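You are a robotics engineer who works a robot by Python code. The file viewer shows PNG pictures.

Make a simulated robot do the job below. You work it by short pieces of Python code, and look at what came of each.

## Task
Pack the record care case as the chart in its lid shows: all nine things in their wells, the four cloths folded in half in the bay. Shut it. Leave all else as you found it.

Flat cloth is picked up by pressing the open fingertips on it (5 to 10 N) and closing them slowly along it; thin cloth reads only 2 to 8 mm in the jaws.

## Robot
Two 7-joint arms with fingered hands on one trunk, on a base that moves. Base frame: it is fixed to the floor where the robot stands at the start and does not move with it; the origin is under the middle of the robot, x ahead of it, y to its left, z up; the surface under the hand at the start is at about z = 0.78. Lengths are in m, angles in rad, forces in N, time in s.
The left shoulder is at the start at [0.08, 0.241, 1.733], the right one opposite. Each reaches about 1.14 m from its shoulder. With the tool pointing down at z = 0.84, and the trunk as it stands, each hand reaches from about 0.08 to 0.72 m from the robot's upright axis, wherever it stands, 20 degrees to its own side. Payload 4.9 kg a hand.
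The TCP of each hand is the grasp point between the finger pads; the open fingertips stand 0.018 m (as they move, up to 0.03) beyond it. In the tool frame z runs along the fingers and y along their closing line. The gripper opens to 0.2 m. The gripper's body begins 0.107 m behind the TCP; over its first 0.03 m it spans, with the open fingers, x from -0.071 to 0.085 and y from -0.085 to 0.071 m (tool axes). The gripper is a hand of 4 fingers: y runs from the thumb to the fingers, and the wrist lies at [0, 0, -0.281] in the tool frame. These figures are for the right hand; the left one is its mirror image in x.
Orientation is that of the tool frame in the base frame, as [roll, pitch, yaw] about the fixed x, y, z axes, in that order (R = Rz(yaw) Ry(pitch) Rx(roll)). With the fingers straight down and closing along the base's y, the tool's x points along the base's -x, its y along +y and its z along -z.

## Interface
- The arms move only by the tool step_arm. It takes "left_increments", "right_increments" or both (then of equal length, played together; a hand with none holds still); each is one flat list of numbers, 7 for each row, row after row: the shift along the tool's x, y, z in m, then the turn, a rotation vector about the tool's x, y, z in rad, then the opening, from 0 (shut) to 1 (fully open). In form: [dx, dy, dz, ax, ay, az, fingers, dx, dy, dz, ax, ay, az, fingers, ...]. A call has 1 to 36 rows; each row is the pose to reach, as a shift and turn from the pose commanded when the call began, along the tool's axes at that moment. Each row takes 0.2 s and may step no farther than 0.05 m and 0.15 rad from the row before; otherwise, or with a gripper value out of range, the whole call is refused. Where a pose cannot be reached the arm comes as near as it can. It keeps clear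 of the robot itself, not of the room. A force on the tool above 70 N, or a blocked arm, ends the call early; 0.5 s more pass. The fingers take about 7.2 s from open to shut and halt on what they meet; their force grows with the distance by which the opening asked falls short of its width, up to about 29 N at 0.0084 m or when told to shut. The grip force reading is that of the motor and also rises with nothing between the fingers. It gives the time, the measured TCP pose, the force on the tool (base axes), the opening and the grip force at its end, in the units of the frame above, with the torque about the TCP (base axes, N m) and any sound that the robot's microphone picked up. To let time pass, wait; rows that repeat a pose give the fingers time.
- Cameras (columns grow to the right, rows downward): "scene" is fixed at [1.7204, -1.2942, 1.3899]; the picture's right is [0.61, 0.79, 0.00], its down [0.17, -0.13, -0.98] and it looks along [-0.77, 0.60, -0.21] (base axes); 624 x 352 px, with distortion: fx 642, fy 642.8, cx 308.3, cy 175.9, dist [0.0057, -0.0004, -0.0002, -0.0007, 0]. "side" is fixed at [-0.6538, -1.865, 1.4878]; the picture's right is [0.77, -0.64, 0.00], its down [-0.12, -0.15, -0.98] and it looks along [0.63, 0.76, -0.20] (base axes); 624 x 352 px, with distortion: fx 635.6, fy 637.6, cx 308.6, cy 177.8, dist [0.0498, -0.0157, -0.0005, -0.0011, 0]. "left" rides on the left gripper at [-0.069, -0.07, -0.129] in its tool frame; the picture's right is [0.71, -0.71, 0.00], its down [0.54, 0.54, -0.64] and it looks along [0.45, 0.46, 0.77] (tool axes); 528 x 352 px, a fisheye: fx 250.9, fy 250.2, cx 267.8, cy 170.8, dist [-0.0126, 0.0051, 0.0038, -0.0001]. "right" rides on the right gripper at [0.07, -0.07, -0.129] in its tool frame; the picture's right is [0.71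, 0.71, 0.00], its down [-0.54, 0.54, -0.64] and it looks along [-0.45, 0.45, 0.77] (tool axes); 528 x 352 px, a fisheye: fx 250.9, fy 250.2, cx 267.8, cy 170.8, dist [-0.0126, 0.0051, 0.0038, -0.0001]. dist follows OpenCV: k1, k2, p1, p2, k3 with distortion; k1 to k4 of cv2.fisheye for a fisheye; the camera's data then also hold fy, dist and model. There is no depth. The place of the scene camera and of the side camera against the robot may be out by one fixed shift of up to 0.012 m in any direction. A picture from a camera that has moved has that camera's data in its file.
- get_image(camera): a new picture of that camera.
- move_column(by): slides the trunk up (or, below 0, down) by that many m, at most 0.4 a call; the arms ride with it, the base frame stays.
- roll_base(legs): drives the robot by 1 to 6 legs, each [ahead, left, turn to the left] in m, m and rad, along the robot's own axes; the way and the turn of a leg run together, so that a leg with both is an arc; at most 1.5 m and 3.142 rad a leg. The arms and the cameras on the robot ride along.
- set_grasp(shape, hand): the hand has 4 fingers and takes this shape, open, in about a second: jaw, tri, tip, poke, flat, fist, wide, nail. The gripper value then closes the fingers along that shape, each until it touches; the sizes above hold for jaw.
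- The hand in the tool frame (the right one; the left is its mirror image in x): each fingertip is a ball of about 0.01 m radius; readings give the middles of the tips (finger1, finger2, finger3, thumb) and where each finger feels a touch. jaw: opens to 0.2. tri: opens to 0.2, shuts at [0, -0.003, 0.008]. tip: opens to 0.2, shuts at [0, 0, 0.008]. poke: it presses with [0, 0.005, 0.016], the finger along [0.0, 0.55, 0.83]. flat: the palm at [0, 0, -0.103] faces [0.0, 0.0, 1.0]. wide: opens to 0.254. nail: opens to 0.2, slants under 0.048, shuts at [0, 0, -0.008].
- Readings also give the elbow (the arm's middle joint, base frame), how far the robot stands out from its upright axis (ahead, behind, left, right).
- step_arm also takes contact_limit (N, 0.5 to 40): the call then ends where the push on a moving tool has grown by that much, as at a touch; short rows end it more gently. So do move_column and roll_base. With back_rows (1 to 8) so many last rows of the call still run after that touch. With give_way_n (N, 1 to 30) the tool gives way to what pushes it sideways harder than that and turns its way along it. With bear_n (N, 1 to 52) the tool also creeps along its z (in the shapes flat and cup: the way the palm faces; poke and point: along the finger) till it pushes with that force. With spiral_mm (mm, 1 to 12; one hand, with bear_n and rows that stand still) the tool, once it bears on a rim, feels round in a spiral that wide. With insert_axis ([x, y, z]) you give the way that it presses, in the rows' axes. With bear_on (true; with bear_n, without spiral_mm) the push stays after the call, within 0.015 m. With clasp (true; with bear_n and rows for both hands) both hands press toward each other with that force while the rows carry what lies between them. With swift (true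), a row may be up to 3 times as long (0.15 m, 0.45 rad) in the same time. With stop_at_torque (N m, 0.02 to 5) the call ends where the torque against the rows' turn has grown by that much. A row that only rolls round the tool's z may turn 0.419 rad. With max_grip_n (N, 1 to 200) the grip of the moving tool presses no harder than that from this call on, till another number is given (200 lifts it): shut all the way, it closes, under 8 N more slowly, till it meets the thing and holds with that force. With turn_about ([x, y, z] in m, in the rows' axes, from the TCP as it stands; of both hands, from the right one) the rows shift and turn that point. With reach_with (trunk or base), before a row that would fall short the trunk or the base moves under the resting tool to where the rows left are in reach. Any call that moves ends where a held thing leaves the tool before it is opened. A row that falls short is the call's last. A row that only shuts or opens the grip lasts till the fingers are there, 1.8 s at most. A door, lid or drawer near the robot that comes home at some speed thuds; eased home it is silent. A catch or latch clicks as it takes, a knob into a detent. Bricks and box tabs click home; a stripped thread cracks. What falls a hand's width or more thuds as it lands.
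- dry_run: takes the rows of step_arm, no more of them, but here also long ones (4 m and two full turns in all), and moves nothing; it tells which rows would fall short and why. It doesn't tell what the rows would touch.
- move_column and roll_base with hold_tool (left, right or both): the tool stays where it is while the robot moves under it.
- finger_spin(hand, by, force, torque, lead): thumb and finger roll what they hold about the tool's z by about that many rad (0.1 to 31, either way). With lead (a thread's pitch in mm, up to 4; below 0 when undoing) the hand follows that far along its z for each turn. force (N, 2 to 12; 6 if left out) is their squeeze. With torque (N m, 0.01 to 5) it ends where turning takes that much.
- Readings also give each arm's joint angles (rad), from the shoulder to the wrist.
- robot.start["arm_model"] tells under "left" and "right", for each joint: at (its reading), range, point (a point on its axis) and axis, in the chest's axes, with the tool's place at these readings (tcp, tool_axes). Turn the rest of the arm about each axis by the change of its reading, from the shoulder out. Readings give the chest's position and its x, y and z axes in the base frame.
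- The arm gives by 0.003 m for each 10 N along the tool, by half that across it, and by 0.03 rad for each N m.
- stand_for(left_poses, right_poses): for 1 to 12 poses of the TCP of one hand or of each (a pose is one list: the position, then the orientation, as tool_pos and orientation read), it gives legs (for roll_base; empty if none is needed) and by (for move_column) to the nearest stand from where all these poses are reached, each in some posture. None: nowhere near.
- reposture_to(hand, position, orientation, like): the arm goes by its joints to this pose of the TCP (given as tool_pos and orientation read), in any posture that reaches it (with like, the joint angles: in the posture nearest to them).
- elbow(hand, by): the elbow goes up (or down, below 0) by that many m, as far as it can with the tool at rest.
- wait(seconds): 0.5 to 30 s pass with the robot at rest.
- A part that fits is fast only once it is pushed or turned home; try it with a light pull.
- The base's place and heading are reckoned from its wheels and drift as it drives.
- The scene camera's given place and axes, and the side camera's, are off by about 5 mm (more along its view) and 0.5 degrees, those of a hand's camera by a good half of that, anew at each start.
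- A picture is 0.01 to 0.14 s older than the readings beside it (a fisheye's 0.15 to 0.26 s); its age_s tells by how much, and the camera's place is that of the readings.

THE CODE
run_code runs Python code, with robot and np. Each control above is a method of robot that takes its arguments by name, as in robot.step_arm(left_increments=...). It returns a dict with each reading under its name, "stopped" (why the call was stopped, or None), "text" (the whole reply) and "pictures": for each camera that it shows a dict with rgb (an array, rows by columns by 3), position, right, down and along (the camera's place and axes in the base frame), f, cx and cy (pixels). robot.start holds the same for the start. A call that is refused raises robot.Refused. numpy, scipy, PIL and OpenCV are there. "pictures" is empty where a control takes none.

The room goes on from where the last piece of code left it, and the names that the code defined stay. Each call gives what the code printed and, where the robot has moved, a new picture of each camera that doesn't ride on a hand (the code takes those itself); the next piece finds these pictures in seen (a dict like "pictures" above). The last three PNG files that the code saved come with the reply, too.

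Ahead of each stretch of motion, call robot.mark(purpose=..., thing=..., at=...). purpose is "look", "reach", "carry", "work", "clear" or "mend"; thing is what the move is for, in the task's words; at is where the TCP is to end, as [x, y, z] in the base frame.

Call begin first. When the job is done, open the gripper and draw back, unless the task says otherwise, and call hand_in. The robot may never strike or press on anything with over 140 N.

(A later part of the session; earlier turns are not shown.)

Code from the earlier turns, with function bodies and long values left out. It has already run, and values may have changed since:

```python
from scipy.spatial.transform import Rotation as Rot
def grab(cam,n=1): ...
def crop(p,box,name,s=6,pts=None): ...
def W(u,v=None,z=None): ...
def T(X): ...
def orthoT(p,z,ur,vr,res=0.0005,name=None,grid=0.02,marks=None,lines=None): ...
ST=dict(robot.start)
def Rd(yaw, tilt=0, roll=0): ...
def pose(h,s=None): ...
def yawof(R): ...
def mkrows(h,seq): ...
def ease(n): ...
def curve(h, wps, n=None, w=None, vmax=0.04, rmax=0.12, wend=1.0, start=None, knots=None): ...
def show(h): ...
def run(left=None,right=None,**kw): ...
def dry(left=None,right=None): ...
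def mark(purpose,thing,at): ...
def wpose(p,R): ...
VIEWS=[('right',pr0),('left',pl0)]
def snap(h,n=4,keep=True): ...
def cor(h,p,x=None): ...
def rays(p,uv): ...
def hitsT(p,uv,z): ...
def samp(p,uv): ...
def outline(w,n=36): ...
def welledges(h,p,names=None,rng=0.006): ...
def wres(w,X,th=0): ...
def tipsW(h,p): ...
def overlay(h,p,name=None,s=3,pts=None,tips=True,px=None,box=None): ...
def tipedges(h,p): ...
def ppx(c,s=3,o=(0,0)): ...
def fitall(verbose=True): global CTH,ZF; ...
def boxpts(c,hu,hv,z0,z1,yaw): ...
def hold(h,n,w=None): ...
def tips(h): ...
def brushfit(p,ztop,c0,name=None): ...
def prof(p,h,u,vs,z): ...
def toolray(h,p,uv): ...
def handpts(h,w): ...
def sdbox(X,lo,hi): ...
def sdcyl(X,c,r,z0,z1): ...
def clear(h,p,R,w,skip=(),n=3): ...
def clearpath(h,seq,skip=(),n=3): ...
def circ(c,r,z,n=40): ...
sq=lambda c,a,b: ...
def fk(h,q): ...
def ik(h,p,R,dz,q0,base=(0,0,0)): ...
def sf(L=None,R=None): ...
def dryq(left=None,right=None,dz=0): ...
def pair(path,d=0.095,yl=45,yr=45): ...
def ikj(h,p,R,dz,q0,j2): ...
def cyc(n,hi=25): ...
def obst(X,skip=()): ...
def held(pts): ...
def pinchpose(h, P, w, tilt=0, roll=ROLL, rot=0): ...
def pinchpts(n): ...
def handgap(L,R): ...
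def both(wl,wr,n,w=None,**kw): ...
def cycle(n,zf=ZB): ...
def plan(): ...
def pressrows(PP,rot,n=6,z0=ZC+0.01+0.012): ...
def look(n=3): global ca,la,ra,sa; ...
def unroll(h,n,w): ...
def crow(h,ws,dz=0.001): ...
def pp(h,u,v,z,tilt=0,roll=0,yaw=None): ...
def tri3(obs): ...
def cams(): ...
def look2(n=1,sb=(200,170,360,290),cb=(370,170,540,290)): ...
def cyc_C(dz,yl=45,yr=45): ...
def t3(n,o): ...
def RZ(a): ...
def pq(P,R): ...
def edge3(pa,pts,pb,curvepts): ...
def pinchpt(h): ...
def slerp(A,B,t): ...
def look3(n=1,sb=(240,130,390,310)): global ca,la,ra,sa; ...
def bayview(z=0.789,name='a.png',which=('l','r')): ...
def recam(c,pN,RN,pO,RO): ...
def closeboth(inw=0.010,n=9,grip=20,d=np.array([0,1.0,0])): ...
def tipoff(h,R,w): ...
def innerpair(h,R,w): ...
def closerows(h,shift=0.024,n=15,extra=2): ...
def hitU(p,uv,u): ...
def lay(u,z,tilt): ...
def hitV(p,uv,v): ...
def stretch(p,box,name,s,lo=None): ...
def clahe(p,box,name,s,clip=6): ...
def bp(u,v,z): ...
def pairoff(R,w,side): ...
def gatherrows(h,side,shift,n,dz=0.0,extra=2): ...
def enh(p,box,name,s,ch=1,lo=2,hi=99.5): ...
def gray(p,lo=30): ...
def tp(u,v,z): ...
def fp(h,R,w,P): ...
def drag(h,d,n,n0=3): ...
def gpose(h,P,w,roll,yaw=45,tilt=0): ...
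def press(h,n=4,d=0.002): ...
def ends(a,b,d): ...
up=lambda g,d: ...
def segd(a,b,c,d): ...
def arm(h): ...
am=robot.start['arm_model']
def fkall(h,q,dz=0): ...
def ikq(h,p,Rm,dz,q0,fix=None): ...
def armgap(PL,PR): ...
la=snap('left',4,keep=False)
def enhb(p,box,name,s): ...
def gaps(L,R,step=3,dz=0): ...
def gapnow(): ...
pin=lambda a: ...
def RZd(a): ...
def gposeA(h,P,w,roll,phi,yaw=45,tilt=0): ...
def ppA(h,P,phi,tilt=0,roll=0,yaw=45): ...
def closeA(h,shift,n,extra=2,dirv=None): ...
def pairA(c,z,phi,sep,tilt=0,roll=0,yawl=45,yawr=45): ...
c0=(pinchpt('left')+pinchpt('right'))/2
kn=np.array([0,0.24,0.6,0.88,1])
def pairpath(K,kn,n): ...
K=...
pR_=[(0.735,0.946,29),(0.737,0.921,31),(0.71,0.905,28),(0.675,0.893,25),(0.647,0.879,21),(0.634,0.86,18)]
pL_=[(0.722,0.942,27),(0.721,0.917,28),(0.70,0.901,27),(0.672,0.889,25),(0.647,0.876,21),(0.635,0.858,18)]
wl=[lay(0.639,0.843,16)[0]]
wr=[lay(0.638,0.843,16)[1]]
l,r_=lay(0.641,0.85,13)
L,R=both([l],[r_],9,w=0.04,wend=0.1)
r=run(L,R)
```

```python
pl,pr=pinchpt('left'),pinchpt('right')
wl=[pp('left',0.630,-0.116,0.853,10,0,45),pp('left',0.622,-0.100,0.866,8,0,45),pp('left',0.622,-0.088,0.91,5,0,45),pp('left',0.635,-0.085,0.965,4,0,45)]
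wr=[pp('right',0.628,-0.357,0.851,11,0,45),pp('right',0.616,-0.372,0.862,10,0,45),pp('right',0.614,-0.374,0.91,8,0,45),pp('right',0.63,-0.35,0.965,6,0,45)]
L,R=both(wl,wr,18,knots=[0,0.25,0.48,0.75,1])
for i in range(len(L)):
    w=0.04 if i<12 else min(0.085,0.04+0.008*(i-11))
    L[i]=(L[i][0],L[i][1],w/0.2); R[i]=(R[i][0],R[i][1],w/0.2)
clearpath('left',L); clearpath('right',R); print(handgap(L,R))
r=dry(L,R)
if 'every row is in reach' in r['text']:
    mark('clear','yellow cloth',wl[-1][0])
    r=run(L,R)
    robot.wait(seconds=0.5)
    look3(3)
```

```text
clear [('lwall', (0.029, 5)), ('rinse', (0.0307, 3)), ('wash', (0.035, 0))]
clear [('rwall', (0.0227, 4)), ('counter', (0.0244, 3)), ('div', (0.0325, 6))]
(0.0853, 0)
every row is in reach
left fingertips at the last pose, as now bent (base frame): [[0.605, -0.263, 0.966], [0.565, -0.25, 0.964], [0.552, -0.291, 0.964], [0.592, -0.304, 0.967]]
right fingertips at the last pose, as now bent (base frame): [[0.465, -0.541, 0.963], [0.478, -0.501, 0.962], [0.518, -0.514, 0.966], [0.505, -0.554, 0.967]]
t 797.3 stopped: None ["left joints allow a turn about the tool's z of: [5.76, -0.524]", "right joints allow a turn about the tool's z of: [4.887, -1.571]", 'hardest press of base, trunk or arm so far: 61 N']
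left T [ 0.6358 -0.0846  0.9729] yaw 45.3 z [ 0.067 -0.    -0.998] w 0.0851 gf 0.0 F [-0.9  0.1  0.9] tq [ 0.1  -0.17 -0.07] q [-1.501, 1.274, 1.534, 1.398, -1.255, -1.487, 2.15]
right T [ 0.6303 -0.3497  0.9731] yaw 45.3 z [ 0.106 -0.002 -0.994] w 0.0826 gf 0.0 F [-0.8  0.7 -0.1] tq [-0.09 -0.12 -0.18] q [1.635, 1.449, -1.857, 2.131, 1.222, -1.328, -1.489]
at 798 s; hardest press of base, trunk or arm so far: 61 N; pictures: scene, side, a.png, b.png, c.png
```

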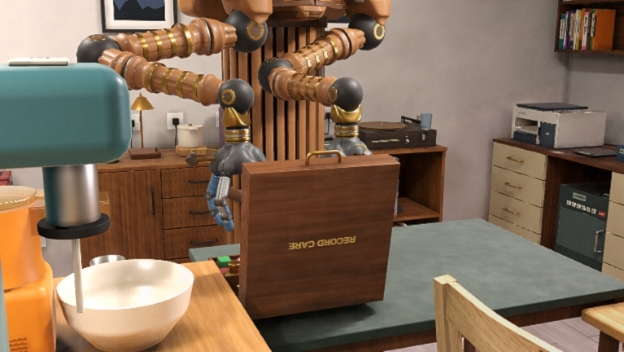

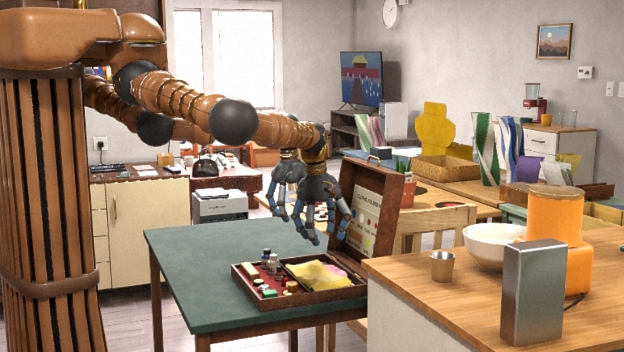

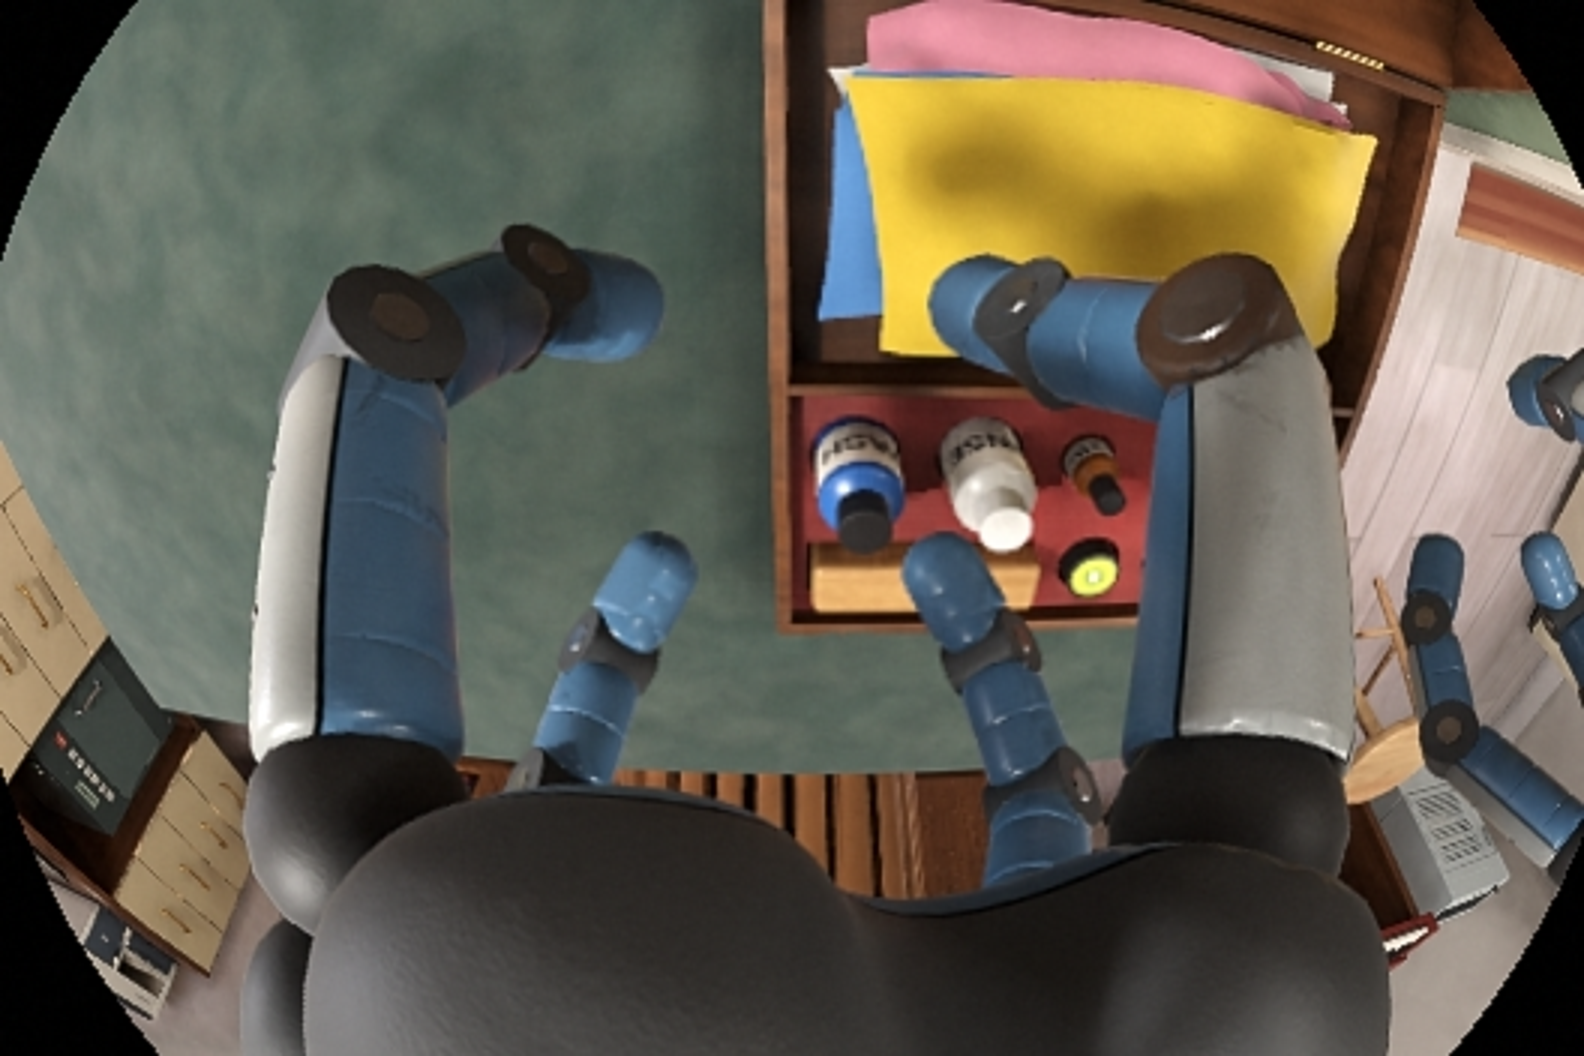

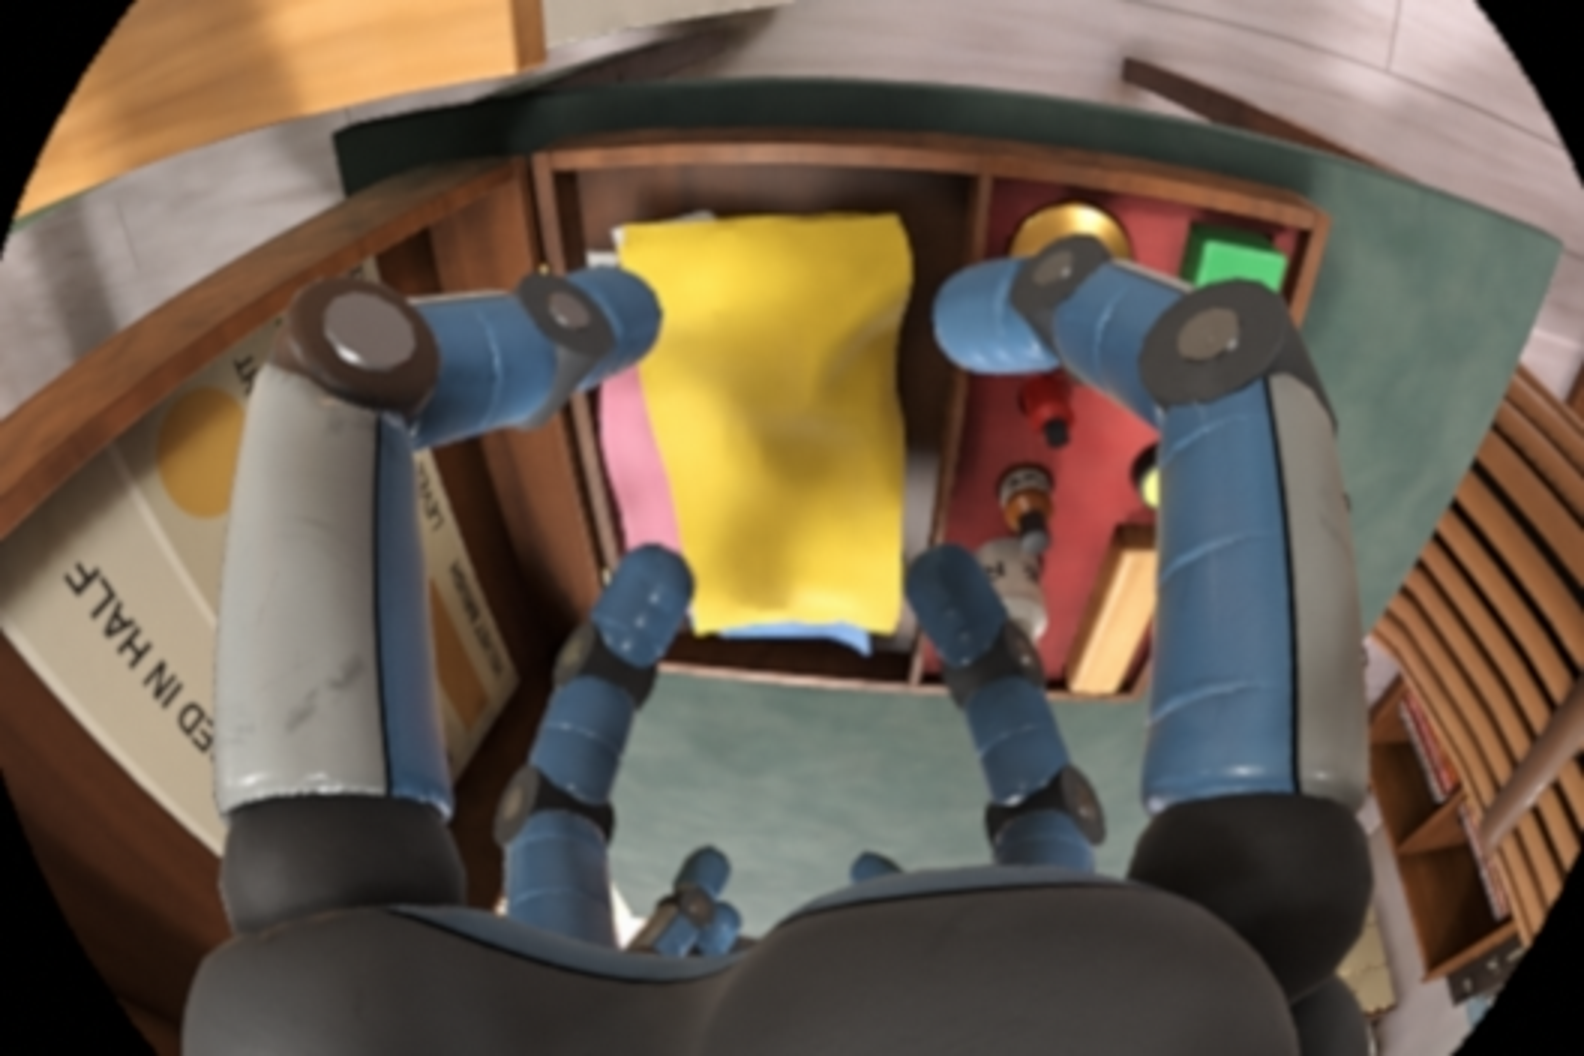

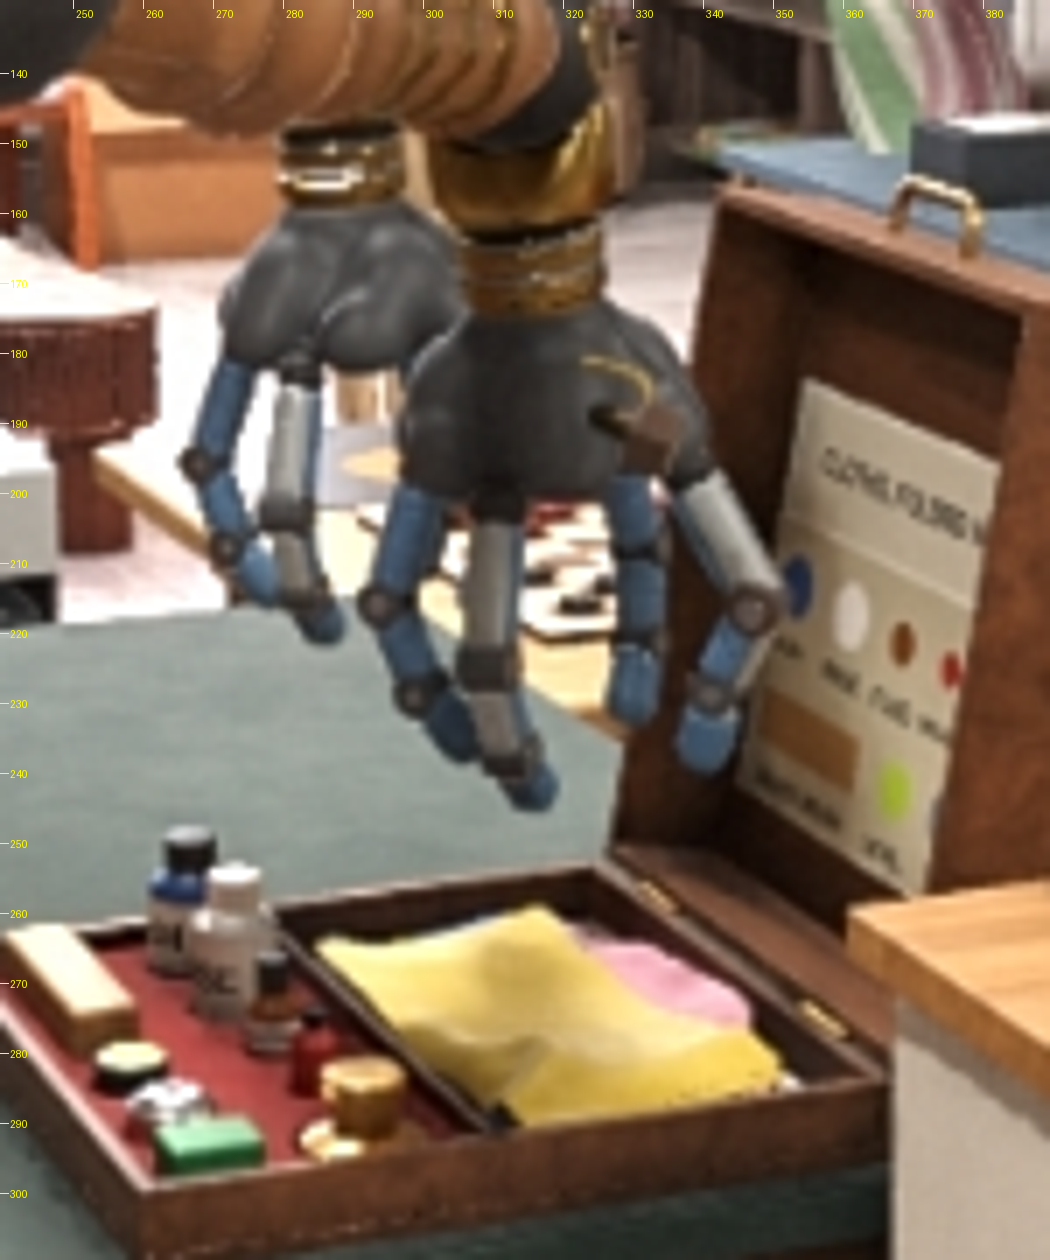

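```python
bayview(0.818,'a.png')
HG=np.array([0.7555,0.8146]); aa,bb=0.3575,0.0317; VH=-0.2305
def barpos(th,aa=aa,bb=bb):
    t=np.radians(th); e1=np.array([-np.cos(t),np.sin(t)]); e2=np.array([np.sin(t),np.cos(t)]); p=HG+aa*e1+bb*e2; return np.array([p[0],VH,p[1]])
def lidpose(th,t0=5,t1=62,dzt=0.003):
    tilt=t0+(t1-t0)*(100.7-th)/100.7; Rm=Rd(45,tilt,0); return barpos(th)-Rm[:,2]*dzt,Rm
for dz in (0,0.06,0.12):
    qr=np.array(ST['right_joint angles']); print('dz',dz)
    for th in (100.7,85,70,55,40,25,10,0):
        p,Rm=lidpose(th); qr,e,PR=ikq('right',p,Rm,dz,qr); print(th,p.round(3),qr.round(2),'%.4f'%e,'elbow',PR[3].round(2),'wrist',PR[5].round(2))
sa=grab('side',4); ca=grab('scene',4); crop(sa,(335,140,415,200),'b.png',12); crop(ca,(235,135,405,195),'c.png',8)
```

```text
dz 0
100.7 [ 0.853 -0.23   1.163] [ 1.08  1.64 -1.56  1.53  1.57 -1.52 -1.6 ] 0.0000 elbow [ 0.5  -0.48  1.43] wrist [ 0.83 -0.23  1.44]
85 [ 0.755 -0.23   1.176] [ 1.3   1.64 -1.51  1.99  1.45 -1.47 -1.35] 0.0000 elbow [ 0.43 -0.56  1.43] wrist [ 0.69 -0.23  1.45]
70 [ 0.662 -0.23   1.164] [ 1.48  1.59 -1.53  2.36  1.25 -1.45 -1.14] 0.0000 elbow [ 0.37 -0.6   1.41] wrist [ 0.55 -0.23  1.42]
55 [ 0.575 -0.23   1.128] [ 1.45  2.11 -1.93  2.52  1.09 -0.86 -0.75] 0.0478 elbow [ 0.35 -0.54  1.62] wrist [ 0.49 -0.24  1.38]
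40 [ 0.5   -0.23   1.071] [ 1.31  2.11 -2.35  2.52  0.49 -0.68 -0.33] 0.1259 elbow [ 0.39 -0.52  1.61] wrist [ 0.47 -0.28  1.28]
25 [ 0.443 -0.23   0.996] [ 1.82  1.3  -2.52  2.52 -0.2  -1.14 -0.82] 0.1289 elbow [ 0.2  -0.62  1.25] wrist [ 0.34 -0.25  1.12]
10 [ 0.406 -0.23   0.91 ] [ 1.82  1.16 -2.52  2.52 -0.16 -1.33 -0.92] 0.1431 elbow [ 0.2  -0.6   1.19] wrist [ 0.34 -0.21  1.11]
0 [ 0.395 -0.23   0.848] [ 1.82  1.14 -2.52  2.52 -0.13 -1.36 -0.94] 0.1701 elbow [ 0.2  -0.59  1.18] wrist [ 0.34 -0.21  1.11]
dz 0.06
100.7 [ 0.853 -0.23   1.163] [ 1.08  1.57 -1.61  1.53  1.51 -1.47 -1.59] 0.0000 elbow [ 0.5  -0.49  1.46] wrist [ 0.83 -0.23  1.44]
85 [ 0.755 -0.23   1.176] [ 1.3   1.56 -1.6   1.99  1.35 -1.42 -1.34] 0.0000 elbow [ 0.43 -0.56  1.46] wrist [ 0.69 -0.23  1.45]
70 [ 0.662 -0.23   1.164] [ 1.48  1.51 -1.65  2.36  1.11 -1.42 -1.13] 0.0000 elbow [ 0.36 -0.6   1.43] wrist [ 0.55 -0.23  1.42]
55 [ 0.575 -0.23   1.128] [ 1.27  2.11 -2.22  2.52  0.74 -0.81 -0.44] 0.0408 elbow [ 0.41 -0.51  1.67] wrist [ 0.48 -0.24  1.37]
40 [ 0.5   -0.23   1.071] [ 1.35  1.76 -2.52  2.52  0.06 -1.03 -0.28] 0.1016 elbow [ 0.4  -0.58  1.51] wrist [ 0.4  -0.27  1.24]
25 [ 0.443 -0.23   0.996] [ 1.82  1.2  -2.52  2.52 -0.14 -1.27 -0.9 ] 0.0983 elbow [ 0.2  -0.61  1.27] wrist [ 0.34 -0.23  1.17]
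10 [ 0.406 -0.23   0.91 ] [ 1.82  1.15 -2.52  2.52 -0.09 -1.35 -0.95] 0.1429 elbow [ 0.2  -0.6   1.25] wrist [ 0.34 -0.21  1.17]
0 [ 0.395 -0.23   0.848] [ 1.82  1.08 -2.52  2.4  -0.1  -1.3  -0.97] 0.1877 elbow [ 0.2  -0.58  1.22] wrist [ 0.36 -0.21  1.13]
dz 0.12
100.7 [ 0.853 -0.23   1.163] [ 1.08  1.49 -1.66  1.51  1.44 -1.41 -1.59] 0.0000 elbow [ 0.5  -0.48  1.49] wrist [ 0.83 -0.23  1.44]
85 [ 0.755 -0.23   1.176] [ 1.3   1.49 -1.68  1.98  1.24 -1.37 -1.33] 0.0000 elbow [ 0.43 -0.55  1.48] wrist [ 0.69 -0.23  1.45]
70 [ 0.662 -0.23   1.164] [ 1.48  1.43 -1.77  2.33  0.96 -1.38 -1.13] 0.0000 elbow [ 0.36 -0.6   1.45] wrist [ 0.55 -0.23  1.42]
55 [ 0.575 -0.23   1.128] [ 1.06  2.08 -2.52  2.52  0.38 -0.86 -0.07] 0.0224 elbow [ 0.47 -0.46  1.71] wrist [ 0.46 -0.23  1.37]
40 [ 0.5   -0.23   1.071] [ 1.67  1.36 -2.52  2.52 -0.1  -1.23 -0.7 ] 0.0541 elbow [ 0.27 -0.62  1.4 ] wrist [ 0.35 -0.24  1.24]
25 [ 0.443 -0.23   0.996] [ 1.82  1.18 -2.52  2.52 -0.07 -1.32 -0.94] 0.0849 elbow [ 0.2  -0.6   1.32] wrist [ 0.34 -0.22  1.23]
10 [ 0.406 -0.23   0.91 ] [ 1.82  1.09 -2.52  2.4  -0.06 -1.29 -0.98] 0.1606 elbow [ 0.2  -0.58  1.29] wrist [ 0.36 -0.21  1.19]
0 [ 0.395 -0.23   0.848] [ 1.82  0.99 -2.52  2.23 -0.09 -1.21 -1.01] 0.2045 elbow [ 0.2  -0.56  1.25] wrist [ 0.38 -0.21  1.13]
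at 798 s; hardest press of base, trunk or arm so far: 61 N; pictures: a.png, b.png, c.png
```

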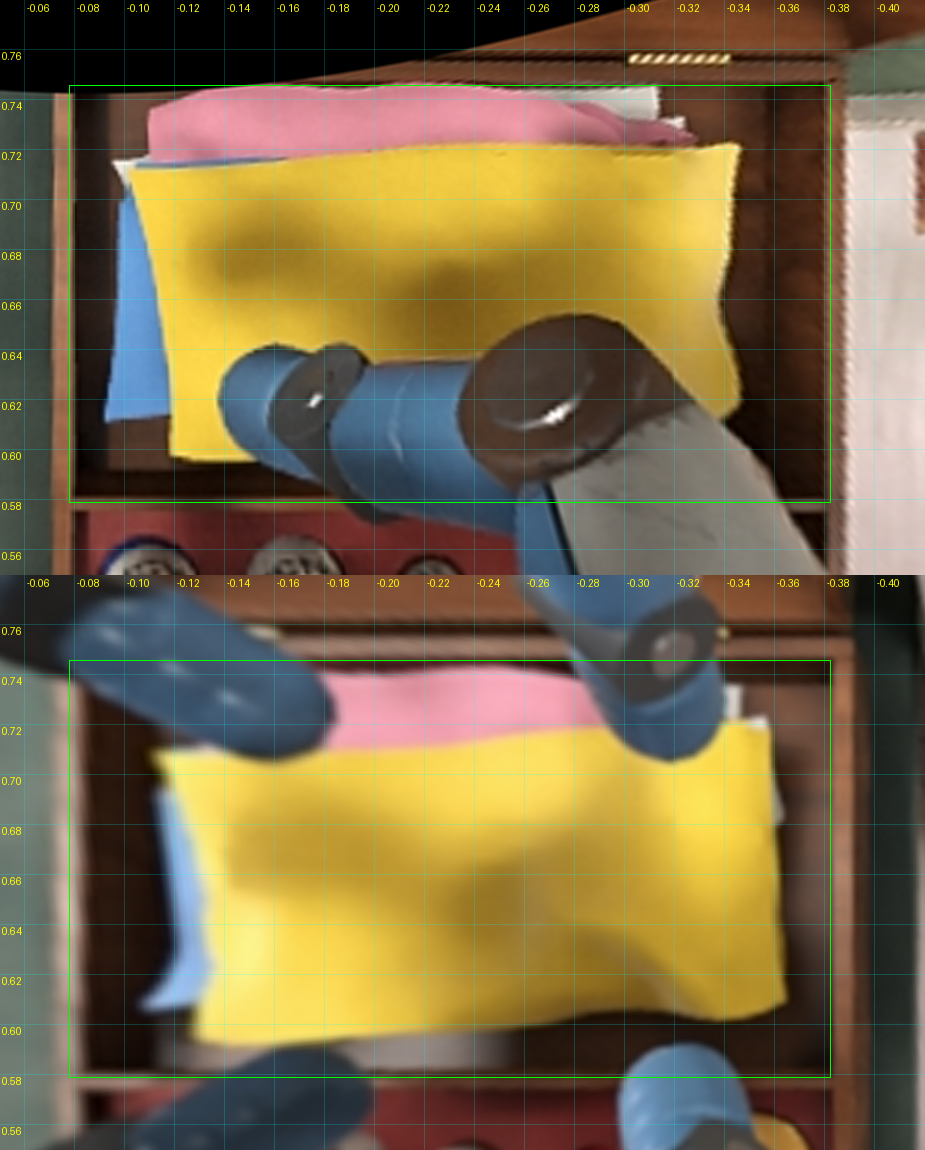

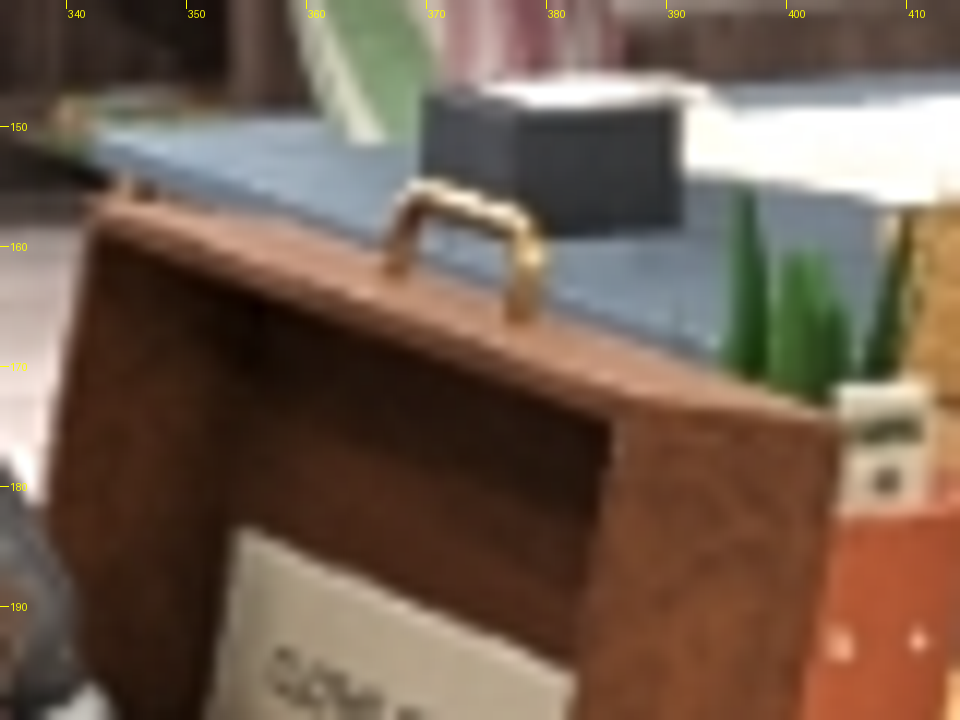

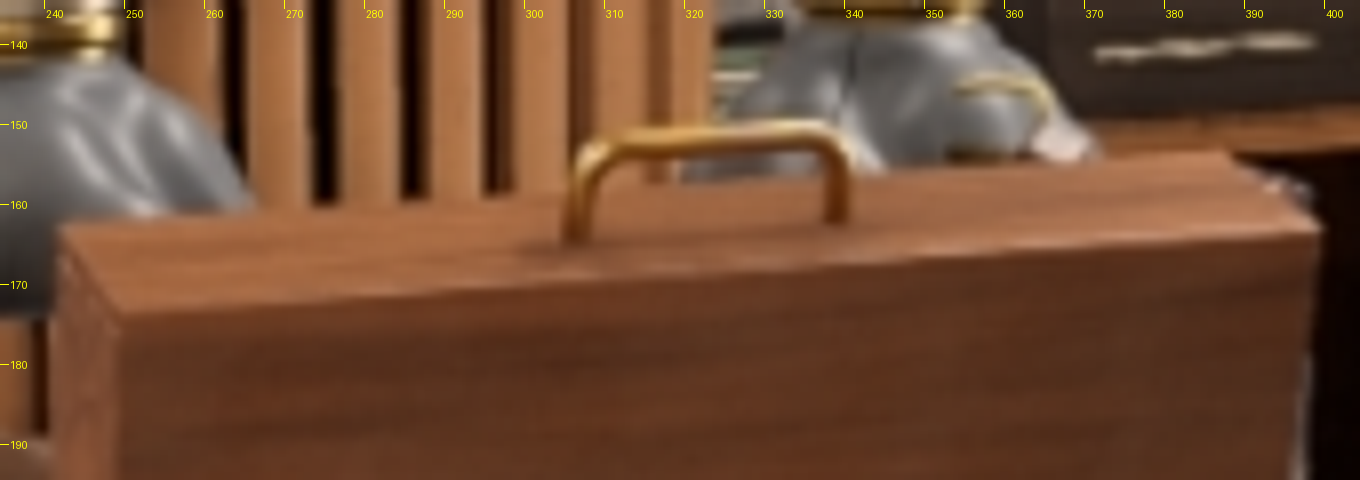

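```python
def arcfit(sh,t0,t1,q0,verbose=False):
    qr=np.array(q0); worst=0; marg=9; rg=np.array(am['right']['range'])
    for th in (100.7,88,75,62,50,38,25,12,0):
        p,Rm=lidpose(th,t0,t1); qr,e,PR=ikq('right',p-[sh[0],sh[1],0],Rm,sh[2],qr); worst=max(worst,e)
        m=np.minimum(qr-rg[:,0],rg[:,1]-qr); marg=min(marg,m.min())
        if verbose: print(th,qr.round(2),'%.4f'%e,'elbow',PR[3].round(2),'wrist',PR[5].round(2))
        if worst>0.02 and not verbose: break
    return round(worst,4),round(marg,2)
q0=ST['right_joint angles']
for back in (0.15,0.2,0.25):
    for dz in (0,0.12):
        for t0,t1 in ((12,58),(22,58)):
            s=T(np.array([-back,0,0])); print('straight back',back,dz,t0,t1,arcfit((s[0],s[1],dz),t0,t1,q0),' along u',arcfit((-back,0,dz),t0,t1,q0))
PO=[]
for th in (100.7,75,50,25,0):
    p,Rm=lidpose(th,15,58); Wm=np.array([W(e) for e in np.eye(3)]).T
    PO.append([float(x) for x in list(W(p))+list(Rot.from_matrix(Wm@Rm).as_euler('xyz'))])
print(robot.stand_for(right_poses=PO)['text'])
```

```text
straight back 0.15 0 12 58 (np.float64(0.0301), np.float64(0.05))  along u (np.float64(0.0242), np.float64(0.05))
straight back 0.15 0 22 58 (np.float64(0.0247), np.float64(0.05))  along u (np.float64(0.0241), np.float64(0.05))
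straight back 0.15 0.12 12 58 (np.float64(0.0459), np.float64(0.05))  along u (np.float64(0.0435), np.float64(0.05))
straight back 0.15 0.12 22 58 (np.float64(0.0498), np.float64(0.05))  along u (np.float64(0.0475), np.float64(0.05))
straight back 0.2 0 12 58 (np.float64(0.0265), np.float64(0.05))  along u (np.float64(0.0239), np.float64(0.05))
straight back 0.2 0 22 58 (np.float64(0.0265), np.float64(0.05))  along u (np.float64(0.0239), np.float64(0.05))
straight back 0.2 0.12 12 58 (np.float64(0.0531), np.float64(0.05))  along u (np.float64(0.0502), np.float64(0.05))
straight back 0.2 0.12 22 58 (np.float64(0.0531), np.float64(0.05))  along u (np.float64(0.0502), np.float64(0.05))
straight back 0.25 0 12 58 (np.float64(0.0601), np.float64(0.05))  along u (np.float64(0.0215), np.float64(0.16))
straight back 0.25 0 22 58 (np.float64(0.0), np.float64(0.05))  along u (np.float64(0.0), np.float64(0.09))
straight back 0.25 0.12 12 58 (np.float64(0.0593), np.float64(0.05))  along u (np.float64(0.0246), np.float64(0.16))
straight back 0.25 0.12 22 58 (np.float64(0.0121), np.float64(0.05))  along u (np.float64(0.0084), np.float64(0.05))
legs: [[-0.075, 0.0, 0.0]]
by: 0.1
at 798 s; hardest press of base, trunk or arm so far: 61 N; pictures: scene, side
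```

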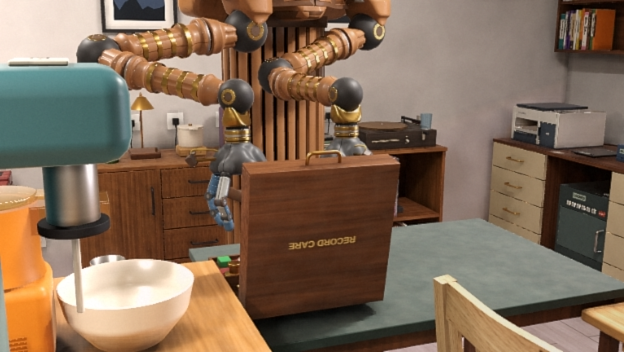

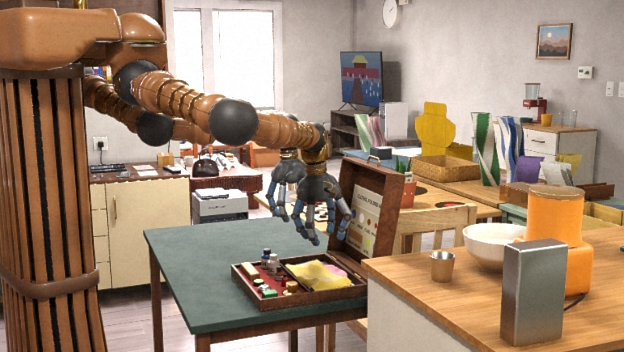

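```python
res=[]
import time; t0_=time.time()
for du,dv in ((-0.2,-0.15),(-0.15,-0.2),(-0.22,-0.1),(-0.27,0),(-0.27,-0.08),(-0.1,-0.28)):
    for dz in (-0.06,0.03):
        for t0,t1 in ((24,55),):
            print(du,dv,dz,t0,t1,arcfit((du,dv,dz),t0,t1,q0))
print(time.time()-t0_)
arcfit((-0.25,0,0),22,58,q0,True)
cl,cr,cs,cc=cams()
crop(la,(400,140,528,352),'a.png',5)
crop(sa,(0,180,330,352),'b.png',4)
```

```text
-0.2 -0.15 -0.06 24 55 (np.float64(0.0), np.float64(0.06))
-0.2 -0.15 0.03 24 55 (np.float64(0.0), np.float64(0.05))
-0.15 -0.2 -0.06 24 55 (np.float64(0.0116), np.float64(0.05))
-0.15 -0.2 0.03 24 55 (np.float64(0.0013), np.float64(0.05))
-0.22 -0.1 -0.06 24 55 (np.float64(0.0), np.float64(0.07))
-0.22 -0.1 0.03 24 55 (np.float64(0.0), np.float64(0.05))
-0.27 0 -0.06 24 55 (np.float64(0.0), np.float64(0.16))
-0.27 0 0.03 24 55 (np.float64(0.0), np.float64(0.13))
-0.27 -0.08 -0.06 24 55 (np.float64(0.0), np.float64(0.17))
-0.27 -0.08 0.03 24 55 (np.float64(0.0), np.float64(0.13))
-0.1 -0.28 -0.06 24 55 (np.float64(0.0), np.float64(0.05))
-0.1 -0.28 0.03 24 55 (np.float64(0.0), np.float64(0.05))
5.3873069286346436
100.7 [ 0.63  1.59 -1.56  0.6   1.47 -1.22 -2.06] 0.0000 elbow [ 0.59 -0.3   1.41] wrist [ 1.   -0.23  1.42]
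88 [ 0.94  1.62 -1.58  1.24  1.34 -1.2  -1.69] 0.0000 elbow [ 0.54 -0.43  1.42] wrist [ 0.9  -0.23  1.43]
75 [ 1.14  1.61 -1.59  1.64  1.19 -1.19 -1.45] 0.0000 elbow [ 0.48 -0.5   1.42] wrist [ 0.8  -0.23  1.41]
62 [ 1.29  1.56 -1.63  1.96  0.99 -1.2  -1.25] 0.0000 elbow [ 0.44 -0.55  1.4 ] wrist [ 0.7  -0.23  1.38]
50 [ 1.4   1.48 -1.71  2.18  0.76 -1.23 -1.12] 0.0000 elbow [ 0.39 -0.58  1.36] wrist [ 0.62 -0.23  1.33]
38 [ 1.5   1.37 -1.86  2.32  0.48 -1.25 -1.03] 0.0000 elbow [ 0.35 -0.59  1.3 ] wrist [ 0.54 -0.23  1.26]
25 [ 1.61  1.25 -2.09  2.38  0.13 -1.22 -0.97] 0.0000 elbow [ 0.3  -0.6   1.24] wrist [ 0.48 -0.23  1.18]
12 [ 1.71  1.14 -2.32  2.31 -0.21 -1.14 -0.89] 0.0000 elbow [ 0.25 -0.59  1.19] wrist [ 0.43 -0.23  1.09]
0 [ 1.78  1.03 -2.48  2.15 -0.5  -1.04 -0.77] 0.0000 elbow [ 0.22 -0.57  1.15] wrist [ 0.41 -0.23  1.  ]
at 798 s; hardest press of base, trunk or arm so far: 61 N; pictures: a.png, b.png
```

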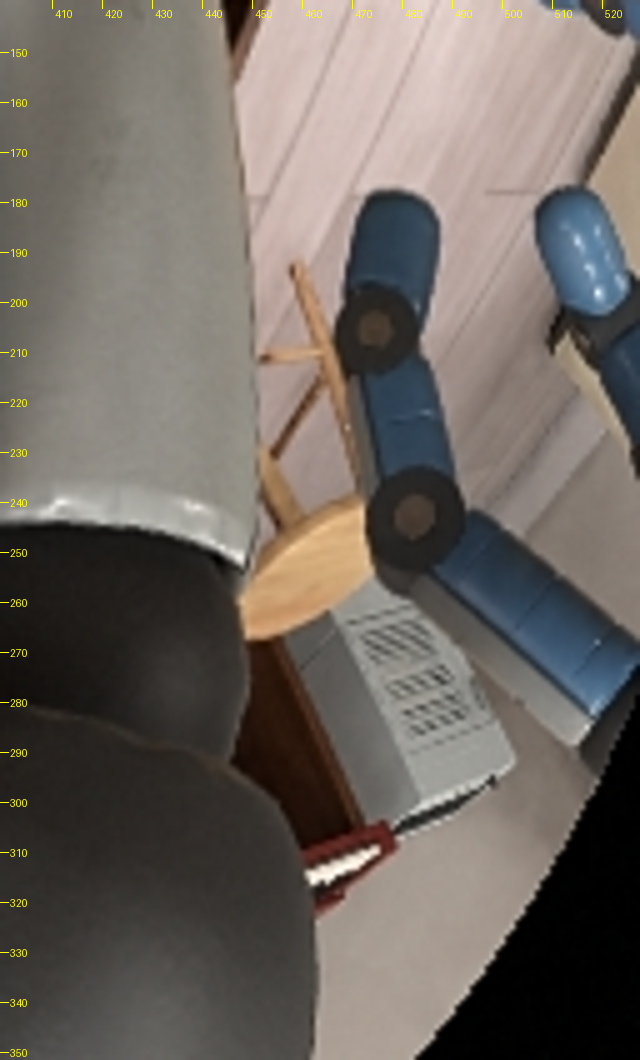

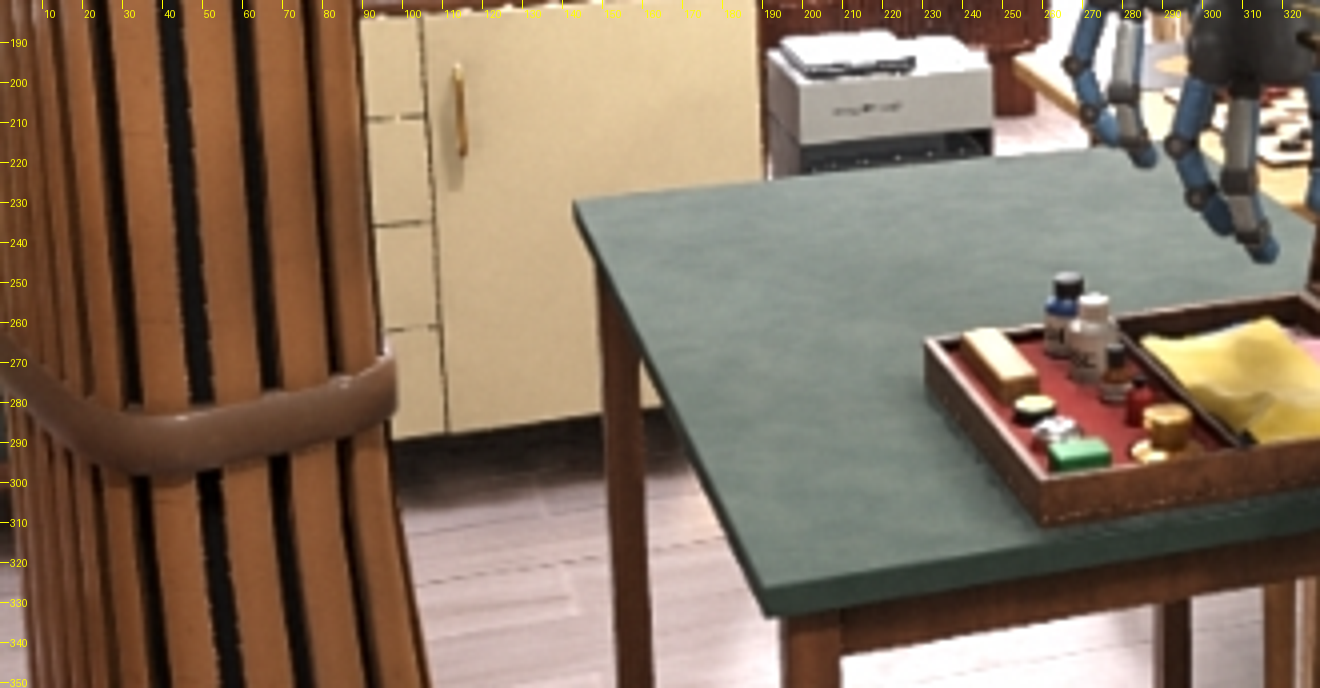

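```python
print(len(VIEWS))
for i,(h,p) in enumerate(VIEWS):
    print(i,h,T(np.array(p['position'])).round(2),T(np.array(p['along'])).round(2))
print(hitsT(cl,[(458,192)],0.0))
for z in (0.7,0.8,0.9): print(z,hitsT(cc,[(446,148),(340,152),(100,170),(226,160)],z).round(2).tolist())
```

```text
15
0 right [ 0.48 -0.51  1.26] [ 0.29  0.57 -0.77]
1 left [0.67 0.06 1.31] [-0.58  0.29 -0.76]
2 right [ 0.42 -0.39  1.09] [ 0.    0.64 -0.77]
3 right [ 0.33 -0.35  0.97] [-0.02  0.64 -0.77]
4 right [ 0.47 -0.25  0.97] [-0.04  0.64 -0.76]
5 right [ 0.46 -0.4   0.97] [ 0.    0.64 -0.76]
6 right [ 0.38 -0.21  0.94] [-0.06  0.64 -0.77]
7 right [ 0.47 -0.35  0.97] [-0.    0.64 -0.77]
8 right [ 0.54 -0.43  0.97] [-0.45  0.46 -0.77]
9 right [ 0.47 -0.34  0.95] [-0.    0.64 -0.77]
10 right [ 0.31 -0.24  0.94] [ 0.    0.64 -0.77]
11 right [ 0.37 -0.1   0.94] [ 0.1   0.63 -0.77]
12 right [ 0.53 -0.44  0.98] [-0.    0.65 -0.76]
13 right [ 0.54 -0.21  0.99] [-0.    0.64 -0.77]
14 left [ 0.6  -0.17  1.01] [-0.43 -0.01 -0.91]
[[-0.29171972 -1.52110207  0.        ]]
0.7 [[-1.42, 1.5, 0.7], [-1.5, 0.8, 0.7], [-1.45, -0.63, 0.7], [-1.49, 0.09, 0.7]]
0.8 [[-0.92, 1.18, 0.8], [-0.99, 0.58, 0.8], [-0.94, -0.64, 0.8], [-0.97, -0.02, 0.8]]
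0.9 [[-0.41, 0.86, 0.9], [-0.47, 0.36, 0.9], [-0.44, -0.65, 0.9], [-0.46, -0.14, 0.9]]
at 798 s; hardest press of base, trunk or arm so far: 61 N; pictures: none, as the robot has not moved
```

```python
p=VIEWS[1][1]; crop(p,(0,0,528,352),'a.png',3)
orthoT(cor('left',p),0.0,(-1.6,0.4),(-1.0,1.6),0.0025,'b.png')
```

```text
at 798 s; hardest press of base, trunk or arm so far: 61 N; pictures: a.png, b.png
```

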